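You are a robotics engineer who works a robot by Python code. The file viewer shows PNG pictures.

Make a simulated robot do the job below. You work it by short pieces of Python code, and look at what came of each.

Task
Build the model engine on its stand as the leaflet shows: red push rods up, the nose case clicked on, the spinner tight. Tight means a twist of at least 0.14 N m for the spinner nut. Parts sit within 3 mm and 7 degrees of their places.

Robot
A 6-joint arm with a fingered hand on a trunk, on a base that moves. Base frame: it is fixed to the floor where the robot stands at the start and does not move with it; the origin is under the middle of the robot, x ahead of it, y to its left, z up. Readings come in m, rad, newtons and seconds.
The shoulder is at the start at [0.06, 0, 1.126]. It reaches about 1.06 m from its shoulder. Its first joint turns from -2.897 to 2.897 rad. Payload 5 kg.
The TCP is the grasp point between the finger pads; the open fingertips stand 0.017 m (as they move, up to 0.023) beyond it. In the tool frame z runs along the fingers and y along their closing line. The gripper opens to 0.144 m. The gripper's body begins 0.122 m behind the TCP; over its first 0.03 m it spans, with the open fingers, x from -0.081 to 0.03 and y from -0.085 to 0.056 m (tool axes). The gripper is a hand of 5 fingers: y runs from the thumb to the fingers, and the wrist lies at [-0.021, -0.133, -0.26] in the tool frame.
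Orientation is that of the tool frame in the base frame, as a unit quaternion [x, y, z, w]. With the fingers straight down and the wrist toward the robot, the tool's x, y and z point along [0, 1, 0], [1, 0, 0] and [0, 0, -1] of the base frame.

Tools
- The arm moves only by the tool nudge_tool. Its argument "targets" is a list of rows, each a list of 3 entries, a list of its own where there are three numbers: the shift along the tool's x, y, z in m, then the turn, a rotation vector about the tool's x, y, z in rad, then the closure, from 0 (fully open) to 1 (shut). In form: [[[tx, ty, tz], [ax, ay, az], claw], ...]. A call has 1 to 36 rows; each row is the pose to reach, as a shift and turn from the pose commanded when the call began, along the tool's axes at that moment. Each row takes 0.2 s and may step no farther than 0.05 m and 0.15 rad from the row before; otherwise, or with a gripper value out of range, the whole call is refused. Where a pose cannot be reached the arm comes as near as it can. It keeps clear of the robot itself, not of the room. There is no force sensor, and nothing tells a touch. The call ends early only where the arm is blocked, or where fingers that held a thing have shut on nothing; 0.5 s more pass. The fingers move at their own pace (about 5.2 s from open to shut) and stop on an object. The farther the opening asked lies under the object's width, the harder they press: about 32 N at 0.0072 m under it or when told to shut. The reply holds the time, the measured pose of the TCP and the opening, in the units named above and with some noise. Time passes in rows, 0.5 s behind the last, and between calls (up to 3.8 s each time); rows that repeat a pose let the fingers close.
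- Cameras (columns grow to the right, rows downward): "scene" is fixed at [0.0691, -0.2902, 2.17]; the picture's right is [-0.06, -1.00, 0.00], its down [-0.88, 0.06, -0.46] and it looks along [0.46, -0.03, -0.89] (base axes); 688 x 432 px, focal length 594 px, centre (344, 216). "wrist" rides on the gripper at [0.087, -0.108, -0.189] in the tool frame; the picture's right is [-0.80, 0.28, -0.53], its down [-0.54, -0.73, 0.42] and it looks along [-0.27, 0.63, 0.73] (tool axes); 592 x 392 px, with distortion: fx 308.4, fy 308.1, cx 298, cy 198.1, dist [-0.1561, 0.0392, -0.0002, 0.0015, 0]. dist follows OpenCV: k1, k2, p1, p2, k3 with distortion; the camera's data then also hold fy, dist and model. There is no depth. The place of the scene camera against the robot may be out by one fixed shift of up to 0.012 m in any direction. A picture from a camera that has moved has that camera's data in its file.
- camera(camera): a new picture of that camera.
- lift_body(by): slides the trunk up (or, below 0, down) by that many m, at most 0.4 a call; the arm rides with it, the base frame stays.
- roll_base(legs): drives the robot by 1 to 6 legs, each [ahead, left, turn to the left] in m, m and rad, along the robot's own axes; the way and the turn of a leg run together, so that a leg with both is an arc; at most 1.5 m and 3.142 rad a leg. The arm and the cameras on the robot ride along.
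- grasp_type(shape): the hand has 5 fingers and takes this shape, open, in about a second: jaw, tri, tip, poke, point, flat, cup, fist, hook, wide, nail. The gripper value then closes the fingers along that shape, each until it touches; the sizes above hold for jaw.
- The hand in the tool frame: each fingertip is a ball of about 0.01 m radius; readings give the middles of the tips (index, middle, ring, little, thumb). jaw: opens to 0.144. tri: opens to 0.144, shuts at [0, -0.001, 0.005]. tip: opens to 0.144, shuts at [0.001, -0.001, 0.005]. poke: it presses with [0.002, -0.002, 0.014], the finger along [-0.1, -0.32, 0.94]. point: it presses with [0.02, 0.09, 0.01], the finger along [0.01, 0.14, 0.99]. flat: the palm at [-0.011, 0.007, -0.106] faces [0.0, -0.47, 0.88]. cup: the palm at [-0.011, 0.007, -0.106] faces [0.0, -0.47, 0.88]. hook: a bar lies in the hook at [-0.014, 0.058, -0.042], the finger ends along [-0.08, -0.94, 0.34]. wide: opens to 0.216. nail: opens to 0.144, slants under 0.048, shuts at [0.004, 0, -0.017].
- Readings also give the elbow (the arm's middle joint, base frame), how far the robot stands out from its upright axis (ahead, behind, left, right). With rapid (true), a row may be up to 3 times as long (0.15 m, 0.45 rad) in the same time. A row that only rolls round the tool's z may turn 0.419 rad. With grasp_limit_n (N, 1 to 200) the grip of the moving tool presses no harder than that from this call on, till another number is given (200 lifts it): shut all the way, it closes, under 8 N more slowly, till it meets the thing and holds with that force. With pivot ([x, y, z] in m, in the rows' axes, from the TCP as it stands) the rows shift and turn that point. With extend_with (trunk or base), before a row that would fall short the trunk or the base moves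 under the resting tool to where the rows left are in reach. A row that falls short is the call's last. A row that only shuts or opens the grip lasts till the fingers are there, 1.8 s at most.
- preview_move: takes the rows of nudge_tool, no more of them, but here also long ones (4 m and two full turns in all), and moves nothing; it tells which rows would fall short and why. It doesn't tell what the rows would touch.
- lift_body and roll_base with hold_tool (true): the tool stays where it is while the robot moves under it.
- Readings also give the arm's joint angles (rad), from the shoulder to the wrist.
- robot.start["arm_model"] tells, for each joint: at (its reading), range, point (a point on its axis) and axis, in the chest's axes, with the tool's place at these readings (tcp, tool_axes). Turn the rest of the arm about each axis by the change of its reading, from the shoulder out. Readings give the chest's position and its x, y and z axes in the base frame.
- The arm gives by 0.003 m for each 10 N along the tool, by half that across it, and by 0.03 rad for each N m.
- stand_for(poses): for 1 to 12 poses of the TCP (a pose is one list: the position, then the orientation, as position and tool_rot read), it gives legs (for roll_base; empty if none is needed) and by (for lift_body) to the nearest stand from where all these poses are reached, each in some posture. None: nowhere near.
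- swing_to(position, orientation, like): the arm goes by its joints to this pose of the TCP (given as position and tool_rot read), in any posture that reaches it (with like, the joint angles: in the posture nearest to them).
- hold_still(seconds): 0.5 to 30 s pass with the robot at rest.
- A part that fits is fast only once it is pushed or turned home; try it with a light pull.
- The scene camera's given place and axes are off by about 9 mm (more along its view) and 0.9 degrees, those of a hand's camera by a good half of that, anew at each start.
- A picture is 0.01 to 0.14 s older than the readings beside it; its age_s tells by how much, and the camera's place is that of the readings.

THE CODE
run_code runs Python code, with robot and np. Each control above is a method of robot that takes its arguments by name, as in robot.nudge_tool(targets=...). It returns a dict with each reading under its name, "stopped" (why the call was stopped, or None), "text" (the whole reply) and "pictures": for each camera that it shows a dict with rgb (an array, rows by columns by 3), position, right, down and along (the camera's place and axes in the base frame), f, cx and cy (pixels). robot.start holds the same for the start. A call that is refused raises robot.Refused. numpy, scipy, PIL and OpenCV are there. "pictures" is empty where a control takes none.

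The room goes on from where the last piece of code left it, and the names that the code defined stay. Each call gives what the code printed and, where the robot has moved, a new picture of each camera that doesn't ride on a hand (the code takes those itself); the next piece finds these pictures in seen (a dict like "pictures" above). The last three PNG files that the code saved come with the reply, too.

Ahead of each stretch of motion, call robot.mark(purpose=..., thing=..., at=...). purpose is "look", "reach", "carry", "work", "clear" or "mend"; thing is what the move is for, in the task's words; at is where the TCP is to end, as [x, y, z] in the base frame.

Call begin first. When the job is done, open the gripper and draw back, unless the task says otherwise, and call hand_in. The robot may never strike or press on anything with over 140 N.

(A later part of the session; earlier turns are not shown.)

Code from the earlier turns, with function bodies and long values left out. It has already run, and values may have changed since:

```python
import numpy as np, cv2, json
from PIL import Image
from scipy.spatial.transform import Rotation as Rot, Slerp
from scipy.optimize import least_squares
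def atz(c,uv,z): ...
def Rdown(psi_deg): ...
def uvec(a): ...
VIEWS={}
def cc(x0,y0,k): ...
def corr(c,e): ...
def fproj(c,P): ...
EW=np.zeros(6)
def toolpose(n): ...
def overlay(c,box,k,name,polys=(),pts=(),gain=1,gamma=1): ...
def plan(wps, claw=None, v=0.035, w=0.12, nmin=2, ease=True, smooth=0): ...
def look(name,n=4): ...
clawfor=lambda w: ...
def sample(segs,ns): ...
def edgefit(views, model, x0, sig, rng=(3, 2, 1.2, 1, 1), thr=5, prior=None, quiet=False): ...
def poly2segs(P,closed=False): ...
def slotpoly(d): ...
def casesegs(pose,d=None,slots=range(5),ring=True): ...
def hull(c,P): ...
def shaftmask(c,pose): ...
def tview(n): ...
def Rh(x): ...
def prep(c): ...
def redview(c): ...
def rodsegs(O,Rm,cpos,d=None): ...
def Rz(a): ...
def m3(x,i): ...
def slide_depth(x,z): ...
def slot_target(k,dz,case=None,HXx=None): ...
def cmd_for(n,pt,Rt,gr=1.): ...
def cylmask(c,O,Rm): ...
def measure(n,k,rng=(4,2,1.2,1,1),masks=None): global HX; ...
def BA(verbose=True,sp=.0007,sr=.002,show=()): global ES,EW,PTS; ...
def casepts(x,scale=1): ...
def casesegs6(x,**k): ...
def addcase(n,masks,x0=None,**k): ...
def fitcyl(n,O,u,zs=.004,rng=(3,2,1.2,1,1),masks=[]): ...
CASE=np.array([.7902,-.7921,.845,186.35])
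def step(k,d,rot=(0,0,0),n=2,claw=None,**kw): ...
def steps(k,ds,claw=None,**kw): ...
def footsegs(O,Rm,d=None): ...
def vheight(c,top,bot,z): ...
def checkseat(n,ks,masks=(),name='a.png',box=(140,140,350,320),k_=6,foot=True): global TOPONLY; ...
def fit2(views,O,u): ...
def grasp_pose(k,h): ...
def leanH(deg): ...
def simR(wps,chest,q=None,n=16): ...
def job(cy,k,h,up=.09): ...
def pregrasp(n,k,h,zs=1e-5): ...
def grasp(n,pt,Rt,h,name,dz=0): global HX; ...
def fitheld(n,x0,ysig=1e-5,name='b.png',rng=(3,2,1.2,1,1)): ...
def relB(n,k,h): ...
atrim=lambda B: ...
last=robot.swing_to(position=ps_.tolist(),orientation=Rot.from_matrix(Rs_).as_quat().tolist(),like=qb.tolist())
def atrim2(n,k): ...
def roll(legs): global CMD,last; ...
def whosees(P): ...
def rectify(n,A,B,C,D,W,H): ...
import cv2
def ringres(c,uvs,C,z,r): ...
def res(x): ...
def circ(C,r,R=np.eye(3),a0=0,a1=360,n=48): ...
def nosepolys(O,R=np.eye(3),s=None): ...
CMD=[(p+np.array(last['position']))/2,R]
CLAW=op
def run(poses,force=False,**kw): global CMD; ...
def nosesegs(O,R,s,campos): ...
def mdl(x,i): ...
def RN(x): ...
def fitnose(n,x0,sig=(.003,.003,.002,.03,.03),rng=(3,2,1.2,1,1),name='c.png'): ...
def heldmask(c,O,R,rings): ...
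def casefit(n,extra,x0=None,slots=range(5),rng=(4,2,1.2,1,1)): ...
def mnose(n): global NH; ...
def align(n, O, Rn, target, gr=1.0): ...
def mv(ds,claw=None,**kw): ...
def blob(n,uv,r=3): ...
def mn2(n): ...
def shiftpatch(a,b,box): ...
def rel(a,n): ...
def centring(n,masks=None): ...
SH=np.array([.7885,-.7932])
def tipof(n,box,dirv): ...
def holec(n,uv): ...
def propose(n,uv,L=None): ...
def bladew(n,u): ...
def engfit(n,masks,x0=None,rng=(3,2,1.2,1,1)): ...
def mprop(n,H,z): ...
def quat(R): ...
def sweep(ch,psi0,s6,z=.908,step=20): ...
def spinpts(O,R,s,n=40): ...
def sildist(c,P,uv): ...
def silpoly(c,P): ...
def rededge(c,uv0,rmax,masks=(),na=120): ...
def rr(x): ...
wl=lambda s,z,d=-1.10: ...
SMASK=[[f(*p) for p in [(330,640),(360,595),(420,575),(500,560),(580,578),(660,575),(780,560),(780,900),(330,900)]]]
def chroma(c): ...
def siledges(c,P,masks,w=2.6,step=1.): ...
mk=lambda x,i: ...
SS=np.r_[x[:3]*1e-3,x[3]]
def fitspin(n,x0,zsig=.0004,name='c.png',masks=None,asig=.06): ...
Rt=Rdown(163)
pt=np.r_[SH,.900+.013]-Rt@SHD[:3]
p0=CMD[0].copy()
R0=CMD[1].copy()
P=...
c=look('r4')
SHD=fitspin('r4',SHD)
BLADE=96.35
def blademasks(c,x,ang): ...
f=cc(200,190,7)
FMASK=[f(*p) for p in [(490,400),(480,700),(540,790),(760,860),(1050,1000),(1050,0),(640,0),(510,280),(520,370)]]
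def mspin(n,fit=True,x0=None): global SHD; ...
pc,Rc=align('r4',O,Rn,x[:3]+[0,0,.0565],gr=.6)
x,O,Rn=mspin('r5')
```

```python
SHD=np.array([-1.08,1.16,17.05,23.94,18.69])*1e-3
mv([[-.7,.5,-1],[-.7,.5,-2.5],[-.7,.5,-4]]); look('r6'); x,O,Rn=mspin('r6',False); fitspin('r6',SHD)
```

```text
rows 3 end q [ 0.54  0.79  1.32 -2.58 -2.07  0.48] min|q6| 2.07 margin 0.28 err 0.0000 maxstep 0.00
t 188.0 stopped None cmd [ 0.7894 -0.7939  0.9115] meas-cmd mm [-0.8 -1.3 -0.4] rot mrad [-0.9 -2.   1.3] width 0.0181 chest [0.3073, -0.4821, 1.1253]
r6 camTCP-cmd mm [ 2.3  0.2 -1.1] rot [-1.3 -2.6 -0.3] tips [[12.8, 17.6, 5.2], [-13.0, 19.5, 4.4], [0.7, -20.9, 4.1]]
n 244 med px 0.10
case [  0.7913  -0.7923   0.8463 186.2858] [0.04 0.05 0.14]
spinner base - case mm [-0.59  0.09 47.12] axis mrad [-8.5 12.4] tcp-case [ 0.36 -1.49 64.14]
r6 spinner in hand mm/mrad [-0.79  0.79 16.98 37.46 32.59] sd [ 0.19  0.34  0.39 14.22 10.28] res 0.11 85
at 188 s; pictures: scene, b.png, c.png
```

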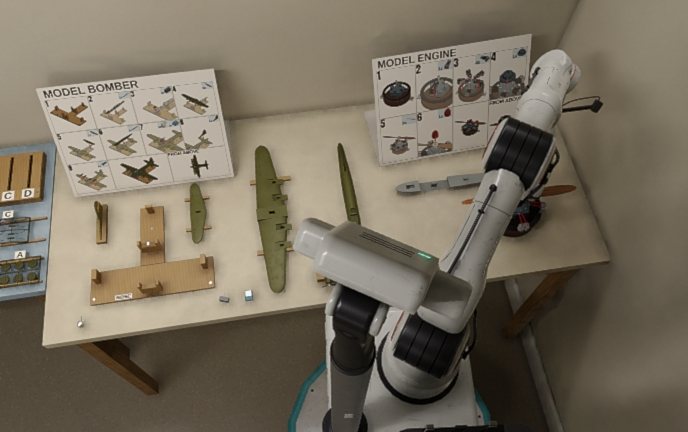

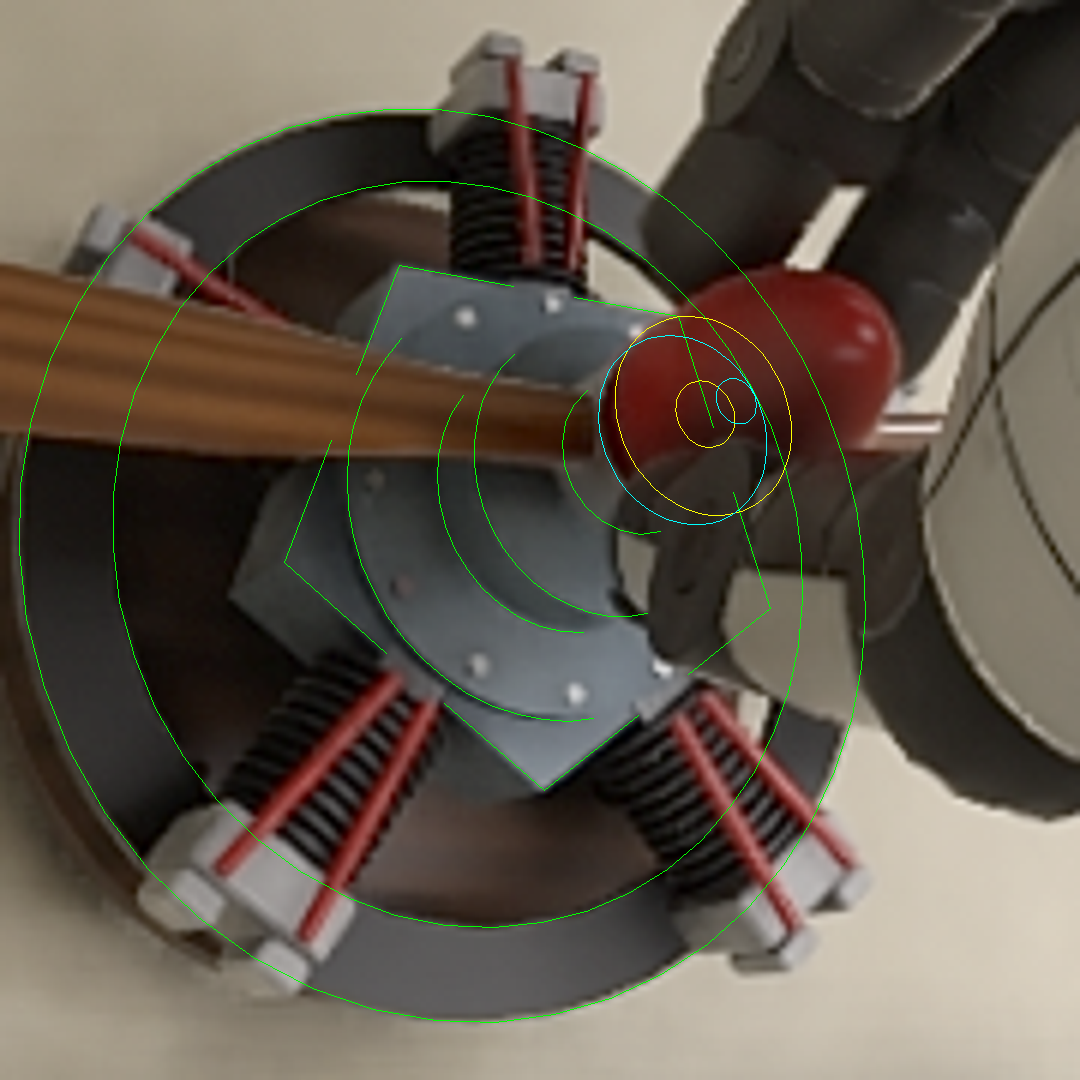

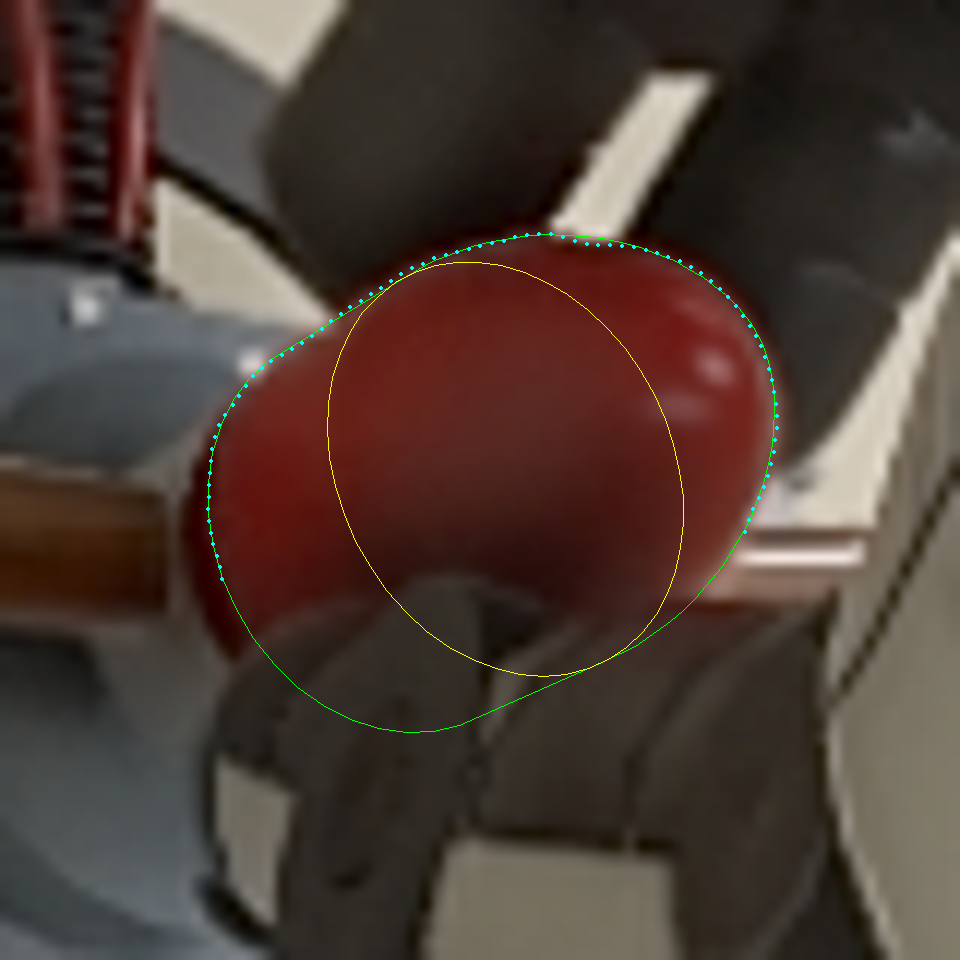

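```python
mv([[.2,0,-1.5],[.3,0,-2.8],[.3,0,-4]]); look('r7'); x,O,Rn=mspin('r7',False); fitspin('r7',SHD)
```

```text
rows 3 end q [ 0.54  0.79  1.32 -2.59 -2.06  0.48] min|q6| 2.06 margin 0.27 err 0.0000 maxstep 0.01
t 188.9 stopped None cmd [ 0.7897 -0.7939  0.9075] meas-cmd mm [-0.3 -1.6  0.7] rot mrad [-2.1 -0.4  0.1] width 0.0181 chest [0.3069, -0.4816, 1.1255]
r7 camTCP-cmd mm [-0.6 -2.1  0.4] rot [-0.5  0.9 -0.1] tips [[12.8, 17.6, 5.2], [-13.0, 19.5, 4.4], [-1.2, -21.4, 4.3]]
n 265 med px 0.10
case [  0.7887  -0.7945   0.8456 186.3315] [0.04 0.05 0.14]
spinner base - case mm [-0.65  0.07 45.32] axis mrad [-5.  11.6] tcp-case [ 0.36 -1.53 62.34]
r7 spinner in hand mm/mrad [-1.24  1.16 16.99 45.62 34.44] sd [ 0.19  0.36  0.39 15.04 10.04] res 0.11 84
at 189 s; pictures: scene, b.png, c.png
```

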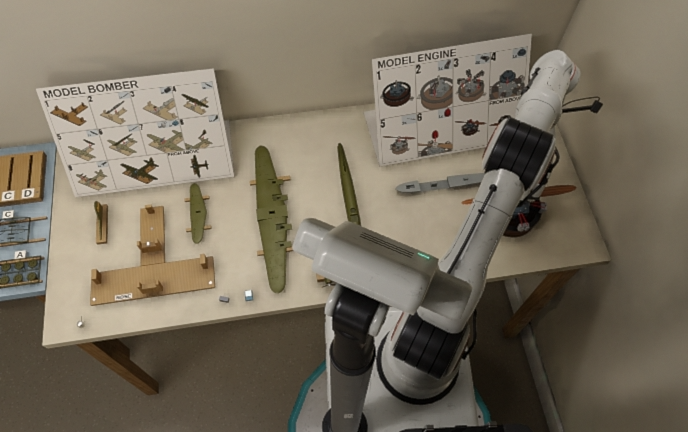

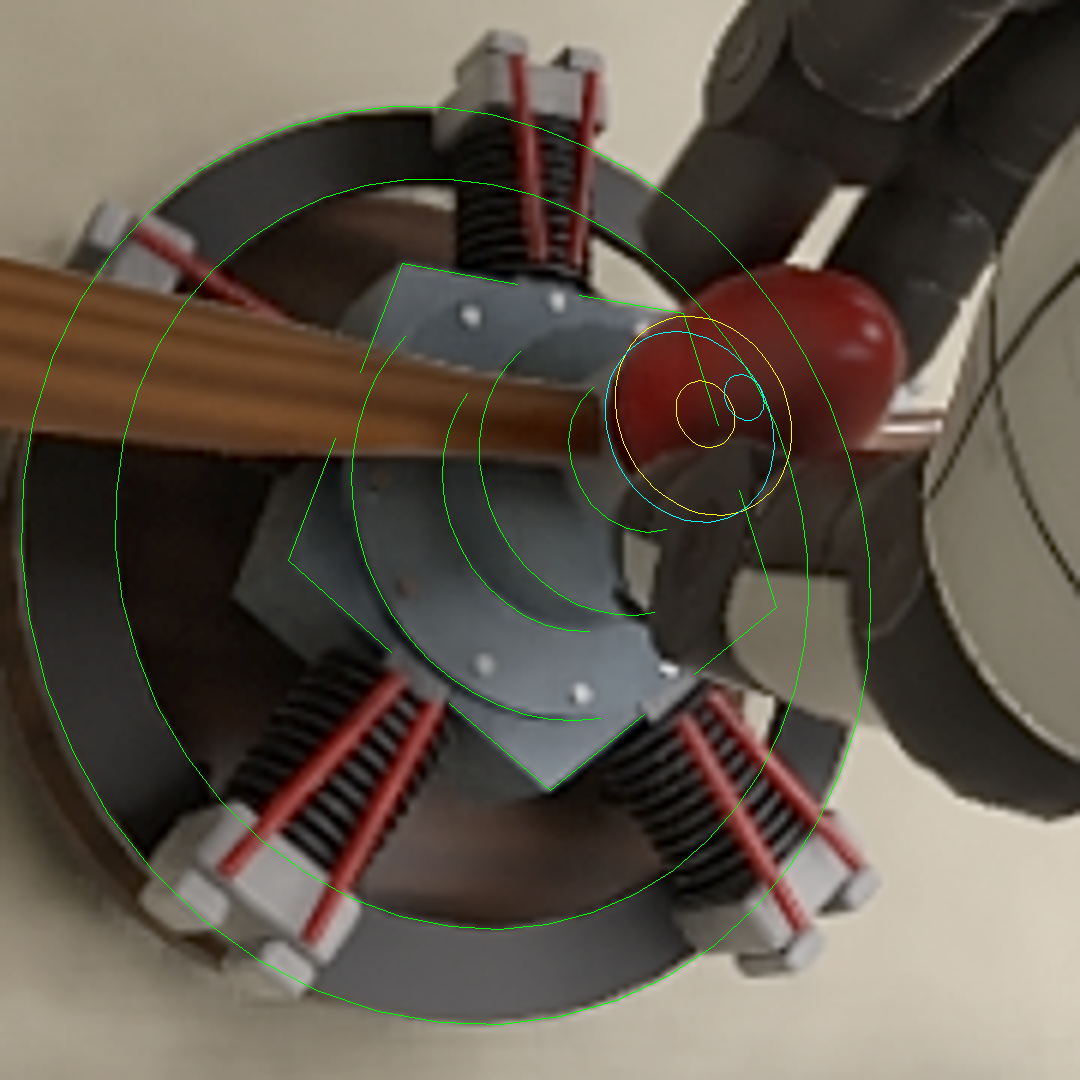

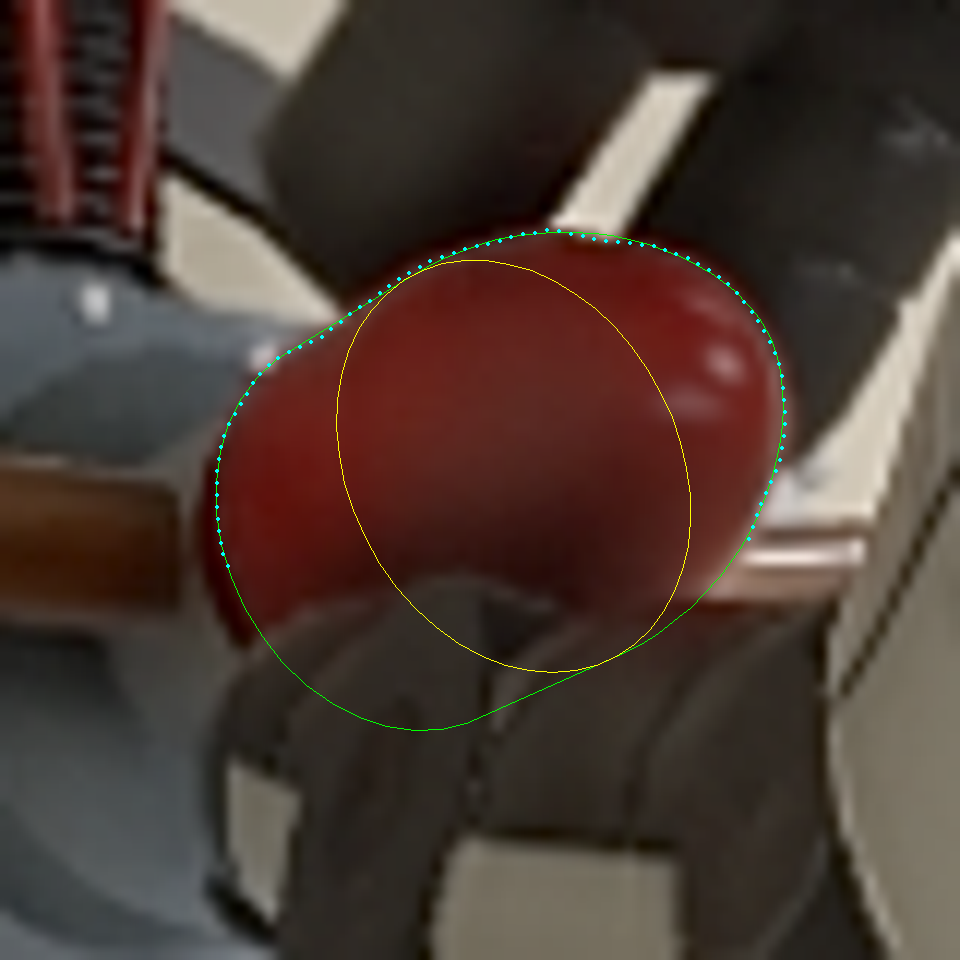

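```python
def axisat(psi): 
    k=[-20,0,45,100,163]; return np.array([np.interp(psi,k,[.788,.7879,.7871,.788,.7891]),np.interp(psi,k,[-.7925,-.7927,-.7935,-.7933,-.7925])])
def psiof(R): return np.degrees(np.arctan2(R[1,1],R[0,1]))
def turnrows(psi1,z1=None,claw=None,w=.143,off=None,R1=None):
    p0,R0=CMD; a0=psiof(R0); a0=a0+360 if a0<-90 else a0; o0=Rz(-a0)[:2,:2]@(p0[:2]-axisat(a0)); o1=o0 if off is None else np.array(off); z1=p0[2] if z1 is None else z1
    n=int(np.ceil(abs(np.radians(psi1-a0))/w+1.7)); sp=np.ones(n)
    if n>=4: sp[0]=sp[-1]=.4; sp[1]=sp[-2]=.75
    s=np.cumsum(sp)/sp.sum(); B0=Rz(-a0)@R0; sl=Slerp([0,1],Rot.from_matrix([B0,B0 if R1 is None else R1])); out=[]
    for t in s:
        a=a0+t*(psi1-a0); out.append((np.r_[axisat(a)+Rz(a)[:2,:2]@(o0+t*(o1-o0)),p0[2]+t*(z1-p0[2])],Rz(a)@sl(min(t,1)).as_matrix(),CLAW if claw is None else claw))
    print('offset mm',np.round(o0*1e3,2)); return out
P=turnrows(-15,CMD[0][2]-.0007)
robot.mark(purpose='work',thing='spinner',at=[float(v) for v in P[-1][0]])
run(P); c=look('r8'); x,O,Rn=mspin('r8',False); fitspin('r8',SHD)
overlay(c,(0,0,592,392),2,'a.png',pts=[([x[:3]+[0,0,.035]+s*.15*np.r_[uvec(96.35)[:2],0] for s in(1,-1)],'lime')])
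```

```text
offset mm [-0.98  1.21]
rows 24 end q [ 0.8   0.23  2.23 -1.73 -0.38  1.48] min|q6| 0.38 margin 0.27 err 0.0000 maxstep 0.12
t 194.1 stopped None cmd [ 0.7873 -0.7911  0.9068] meas-cmd mm [-0.9 -0.6 -0. ] rot mrad [ 7.6 -0.1 -9.1] width 0.0186 chest [0.3068, -0.482, 1.1253]
r8 camTCP-cmd mm [ 0.4 -0.5  1. ] rot [ 2.5 -0.9 -5.7] tips [[12.8, 17.6, 5.2], [-10.8, 19.6, 4.9], [0.0, -21.5, 4.6]]
n 284 med px 0.10
case [  0.788   -0.7927   0.846  185.5339] [0.04 0.07 0.13]
spinner base - case mm [ 0.86 -0.46 44.76] axis mrad [  5.3 -13.4] tcp-case [-0.19  1.08 61.79]
r8 spinner in hand mm/mrad [-0.88  1.49 17.05 15.18 11.19] sd [ 0.19  0.36  0.39 14.79  9.7 ] res 0.08 84
at 194 s; pictures: scene, b.png, c.png, a.png
```

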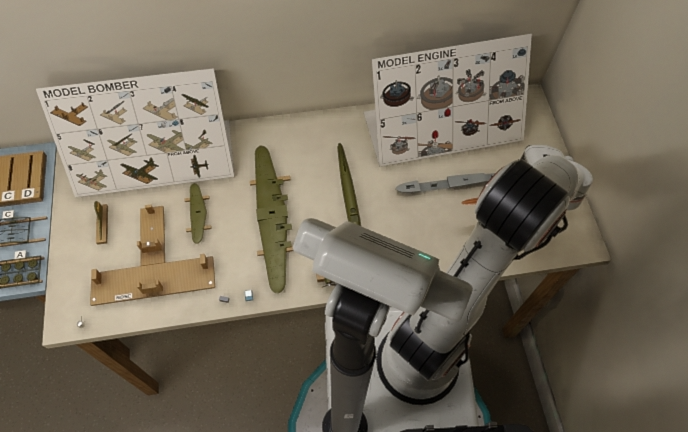

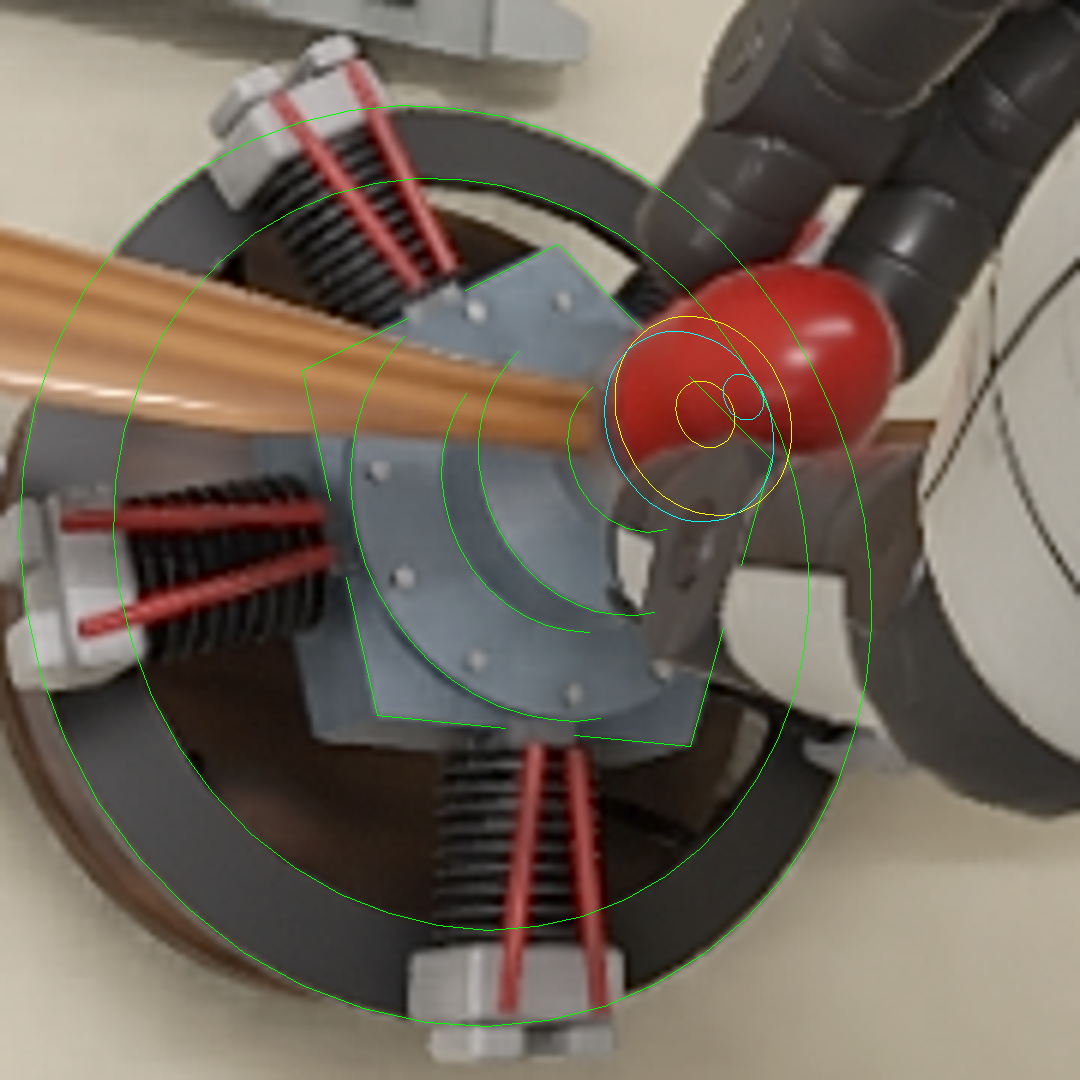

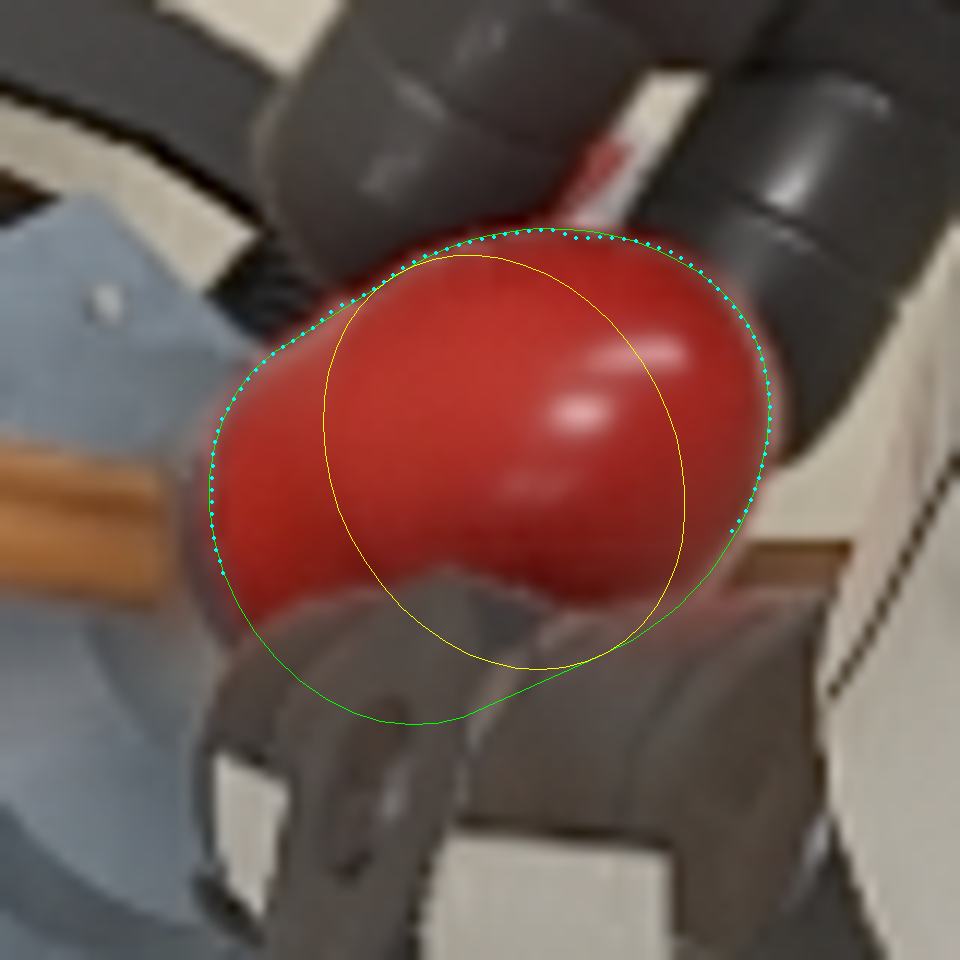

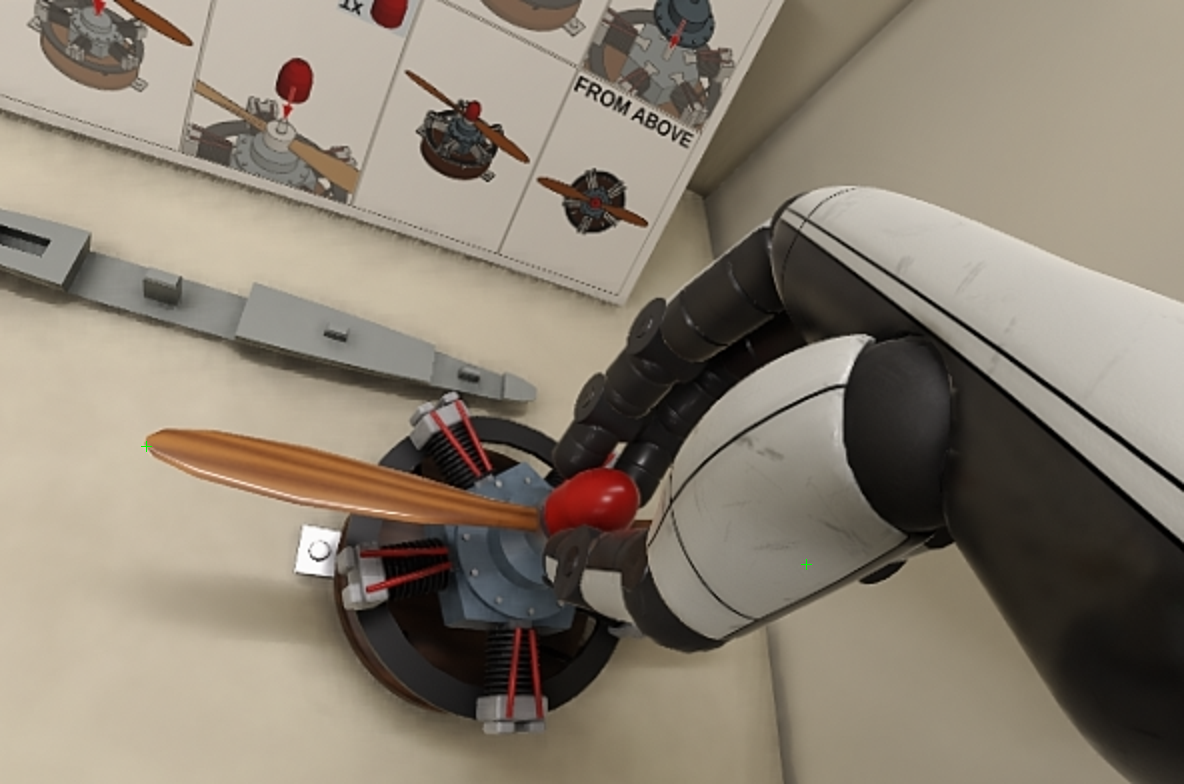

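```python
def ortho(n,z,C,hw,res=.0005):
    c=corr(VIEWS[n],EW); g=np.arange(-hw,hw,res); Y,X=np.meshgrid(C[1]-g,C[0]-g); uv=fproj(c,np.c_[X.ravel(),Y.ravel(),0*X.ravel()+z]).reshape(len(g),len(g),2).astype(np.float32); return cv2.remap(c['rgb'],uv[...,0],uv[...,1],cv2.INTER_CUBIC)
for n,lug,peg in [('p7',(345,510),(414,319)),('r8',(319.5,550),(336,331)),('p4',(330,521),(393,338))]:
    c=corr(VIEWS[n],EW); X=VIEWS[n]['case']; o=[]
    for uv,z in((lug,.785),(peg,.802)):
        d=atz(c,(uv[0]/2-.25,uv[1]/2-.25),z+X[2]-.845)-X[:3]; o.append(round(np.degrees(np.arctan2(d[1],d[0])),2))
    print(n,o,X[3])
Image.fromarray(np.hstack([ortho(n,VIEWS[n]['case'][2],VIEWS[n]['case'],.1,.00025) for n in('p7','r8')])).save('a.png')
Image.fromarray(np.hstack([ortho(n,VIEWS[n]['case'][2]-.063,VIEWS[n]['case'],.2,.0005) for n in('p7','r8')])).save('b.png')
print(last['joint angles'])
```

```text
p7 [np.float64(96.02), np.float64(47.1)] 186.34688254348853
r8 [np.float64(95.65), np.float64(45.95)] 185.53388332497988
p4 [np.float64(95.05), np.float64(46.49)] 186.25071161410904
[0.799, 0.229, 0.0, 2.234, -1.737, -0.375, 1.503]
at 194 s; pictures: a.png, b.png
```

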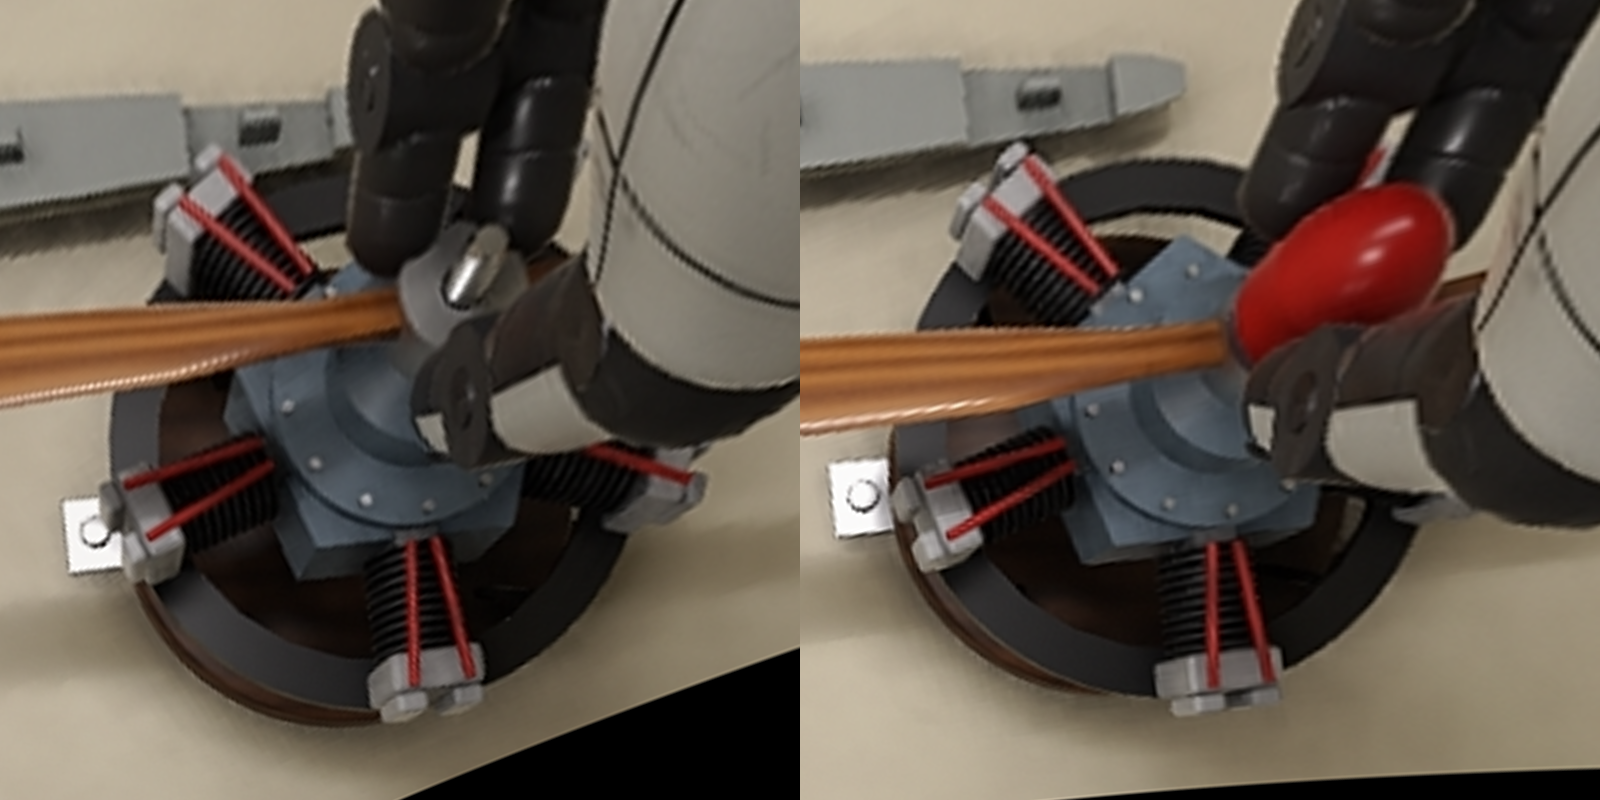

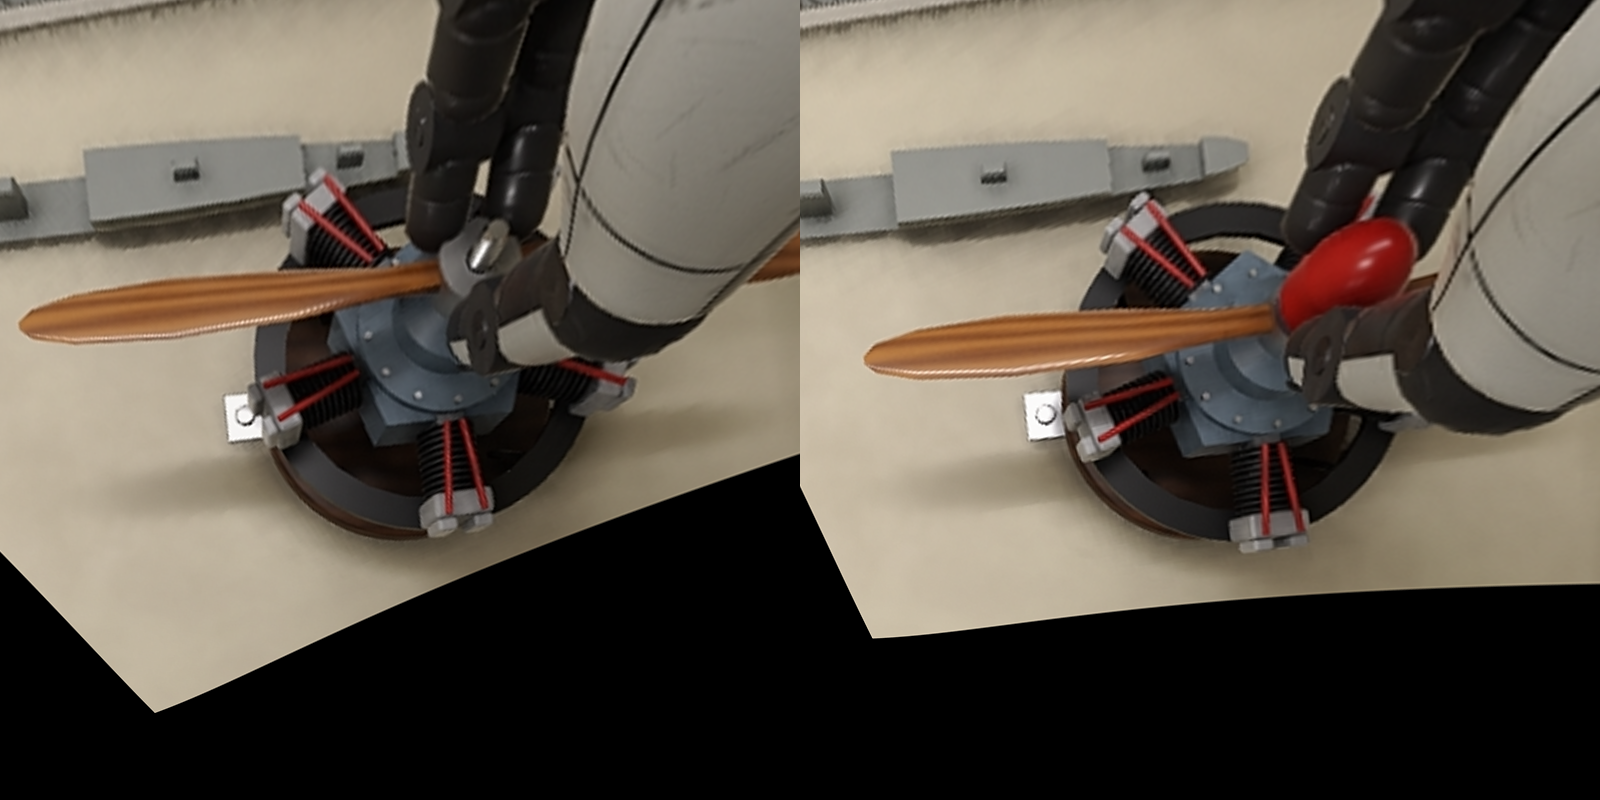

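```python
def windback(psi1,z1,wopen=.034,off=(-.0005,.0006),lift=.003):
    p0,R0=CMD; a0=psiof(R0); cl=clawfor(wopen); C=np.array([.7879,-.7931]); zt=max(p0[2],z1)+lift; rows=[(p0,R0,cl)]
    e=np.degrees([.07,.14]); rows+=[(np.r_[(C+p0[:2])/2,(zt+p0[2])/2],Slerp([0,1],Rot.from_matrix([Rz(e[0])@R0,Rdown(a0+e[0])]))(.7).as_matrix(),cl),(np.r_[C,zt],Rdown(a0+e.sum()),cl)]
    b0=a0+e.sum(); t=np.degrees([.14,.08,.03]); b1=psi1-t.sum(); n=int(np.ceil(np.radians(b1-b0)/.26))
    rows+=[(np.r_[C,zt],Rdown(b0+(b1-b0)*(i+1)/n),cl) for i in range(n)]
    pe=np.r_[axisat(psi1)+Rz(psi1)[:2,:2]@off,z1]
    for s,a in zip((.5,.85,1),b1+np.cumsum(t)): rows.append((np.r_[C,zt]*(1-s)+pe*s,Rdown(a),cl))
    return rows
def spinheight(n,h0,masks=None,name='c.png'):
    c=corr(VIEWS[n],EW); x0=np.r_[SH,CASE[2:]]; X=engfit(n,[FMASK,[(262,268),(262,310),(300,320),(300,268)]]+blademasks(c,x0,BLADE),x0); d=c['position']-X[:3]; tdir=np.array([-d[1],d[0],0])/np.linalg.norm(d[:2]); x=np.array([h0,0.])
    mk=lambda x:spinpts(X[:3]+[0,0,x[0]*1e-3]+tdir*x[1]*1e-3,np.eye(3),SS)
    for w in (4,3,2.6,2.6):
        e=siledges(c,mk(x),(SMASK if masks is None else masks)+[[(255,240),(277,240),(277,290),(255,290)]],w=w)
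        x=least_squares(lambda x:sildist(c,mk(x),e),x+1e-3,loss='soft_l1',f_scale=.2).x
    p,R=toolpose(n); print(n,'spinner height %.2f side %.2f'%tuple(x),'tcp-case',np.round((p-X[:3])*1e3,2),'axis in tool',np.round(R.T@(X[:3]+[0,0,x[0]*1e-3]-p)*1e3,2),'true yaw lag mrad %.1f'%(1e3*np.radians(psiof(R)-psiof(VIEWS[n]['cmd'][1])+186.35-X[3])))
    if name: overlay(c,(240,205,340,305),10,name,polys=[(silpoly(c,mk(x)),'lime'),(circ(X[:3]+[0,0,.042],.013),'cyan')],gamma=.7)
    return x[0]
for n in ('r6','r7','r8'): spinheight(n,45.,name=None)
run(windback(165,.846+.045+.0162)); look('r9'); spinheight('r9',45.)
```

```text
n 234 med px 0.10
case [  0.7913  -0.7923   0.8463 186.2925] [0.04 0.05 0.15]
r6 spinner height 48.09 side -0.35 tcp-case [ 0.36 -1.51 64.18] axis in tool [-1.19  0.59 16.11] true yaw lag mrad 0.7
n 253 med px 0.10
case [  0.7887  -0.7945   0.8456 186.3355] [0.04 0.05 0.14]
r7 spinner height 47.01 side -0.22 tcp-case [ 0.35 -1.53 62.32] axis in tool [-1.22  0.54 15.33] true yaw lag mrad 0.1
n 262 med px 0.10
case [  0.7879  -0.7927   0.846  185.5168] [0.04 0.07 0.13]
r8 spinner height 45.95 side -0.67 tcp-case [-0.17  1.1  61.79] axis in tool [-0.9   0.21 15.86] true yaw lag mrad 8.8
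rows 17 end q [ 0.53  0.77  1.35 -2.63 -2.01  0.44] min|q6| 0.38 margin 0.23 err 0.0002 maxstep 0.21
t 198.8 stopped None cmd [ 0.7894 -0.7932  0.9072] meas-cmd mm [-1.  -1.7  0. ] rot mrad [ 1.2 -1.6  0.8] width 0.0341 chest [0.3074, -0.4822, 1.1254]
r9 camTCP-cmd mm [ 1.6 -2.1 -2.5] rot [ 3.5 -0.   1. ] tips [[12.5, 27.2, 6.2], [-11.5, 27.1, 5.0], [-0.1, -29.3, 4.0]]
n 231 med px 0.10
case [  0.7908  -0.7932   0.8442 186.3949] [0.04 0.05 0.15]
r9 spinner height 46.21 side -0.52 tcp-case [ 0.18 -2.12 60.53] axis in tool [-1.96  0.7  14.33] true yaw lag mrad 0.2
at 199 s; pictures: scene, c.png
```

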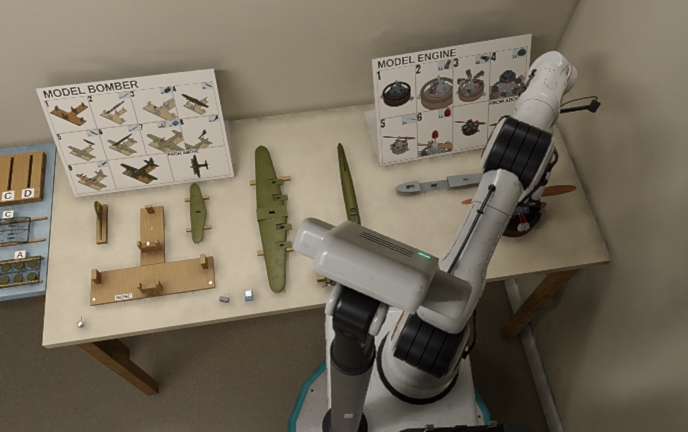

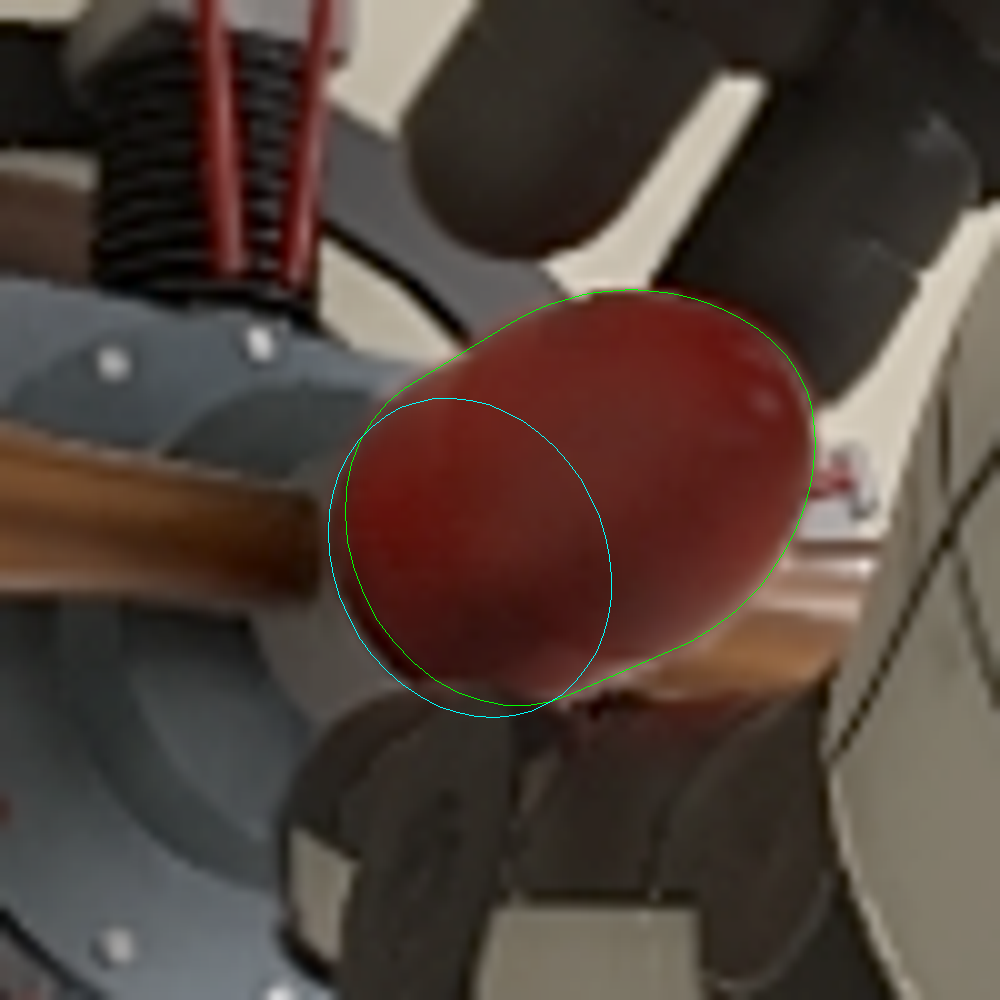

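```python
def stroke(psi1,z1,lim):
    P=[(CMD[0],CMD[1],1.)]+turnrows(psi1,z1,claw=1.); return run(P,grasp_limit_n=lim)
stroke(-15,.9066,12); look('r10'); spinheight('r10',45.)
```

```text
offset mm [-0.5  0.6]
rows 25 end q [ 0.8   0.24  2.22 -1.8  -0.39  1.56] min|q6| 0.39 margin 0.23 err 0.0000 maxstep 0.12
t 205.0 stopped None cmd [ 0.7876 -0.7918  0.9066] meas-cmd mm [-1.3  1.1 -0.1] rot mrad [ 3.7 -4.8 -2. ] width 0.0185 chest [0.3069, -0.4818, 1.1253]
r10 camTCP-cmd mm [ 0.3  0.  -2.3] rot [ 4.9 -3.4 -1.7] tips [[12.8, 18.4, 5.9], [-11.8, 20.2, 4.8], [0.0, -19.7, 4.6]]
n 256 med px 0.10
case [  0.7888  -0.7931   0.8441 186.3895] [0.04 0.07 0.14]
r10 spinner height 45.86 side -0.31 tcp-case [-0.86  1.34 60.22] axis in tool [-1.15  1.15 14.35] true yaw lag mrad -2.4
at 205 s; pictures: scene, c.png
```

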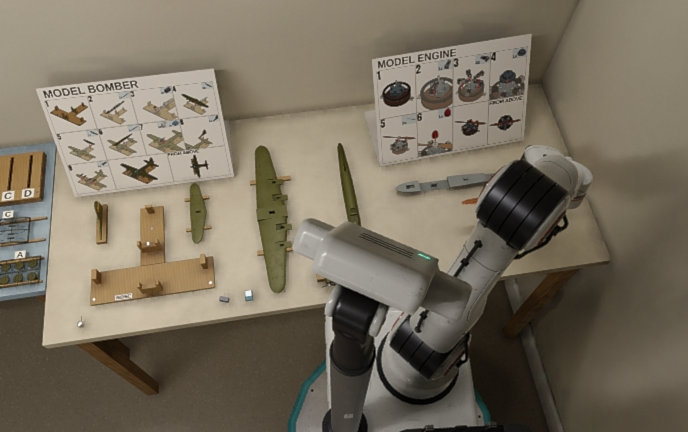

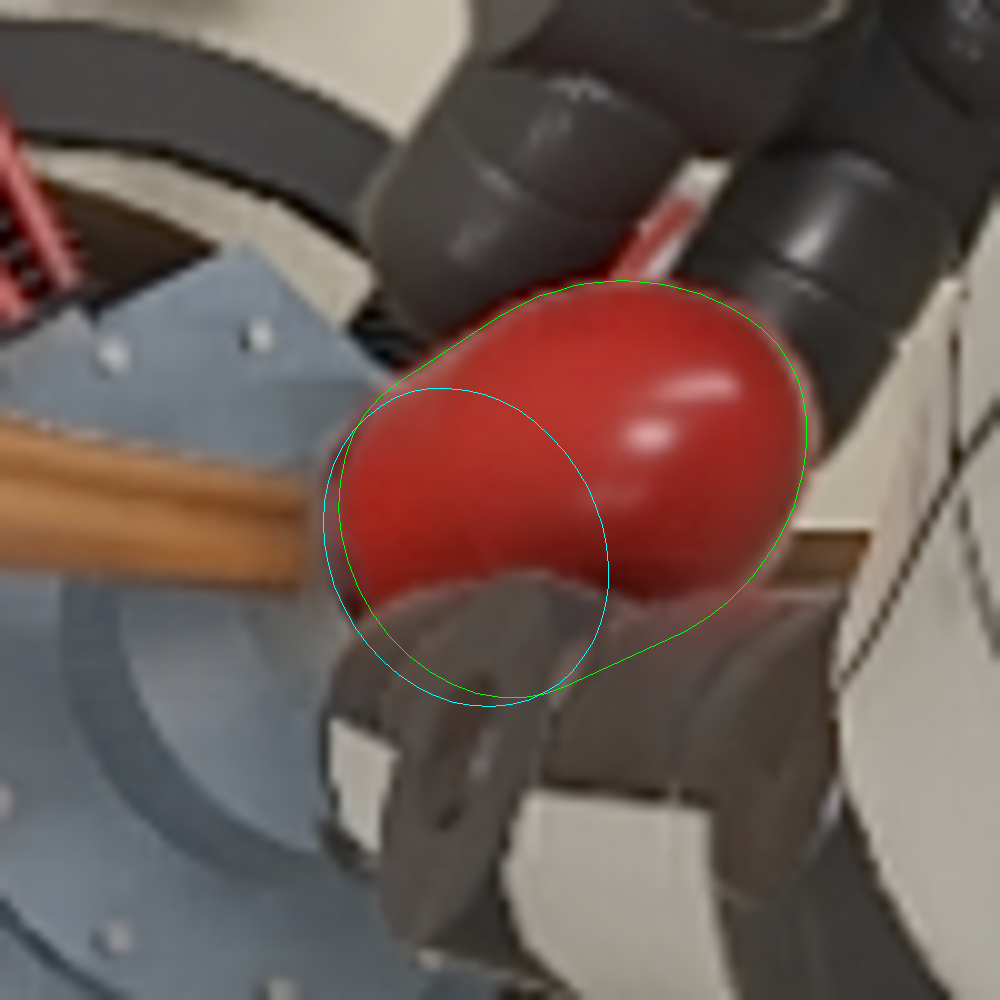

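```python
run(windback(165,.9072,off=(-.0006,0))); look('r11'); spinheight('r11',45.)
```

```text
rows 17 end q [ 0.53  0.77  1.35 -2.63 -2.01  0.44] min|q6| 0.39 margin 0.23 err 0.0002 maxstep 0.21
t 209.7 stopped None cmd [ 0.7897 -0.7927  0.9072] meas-cmd mm [-1.6 -0.8 -0.4] rot mrad [ 4.  -2.   0.8] width 0.0336 chest [0.3074, -0.4822, 1.1254]
r11 camTCP-cmd mm [ 0.4 -1.5 -0.9] rot [ 4.3 -0.8 -1. ] tips [[13.1, 27.2, 6.0], [-11.8, 26.9, 5.1], [0.0, -27.6, 4.0]]
n 247 med px 0.10
case [  0.7908  -0.7933   0.8452 186.044 ] [0.04 0.05 0.15]
r11 spinner height 45.78 side -0.39 tcp-case [-0.76 -0.8  61.08] axis in tool [-0.91 -0.53 15.31] true yaw lag mrad 4.3
at 210 s; pictures: scene, c.png
```

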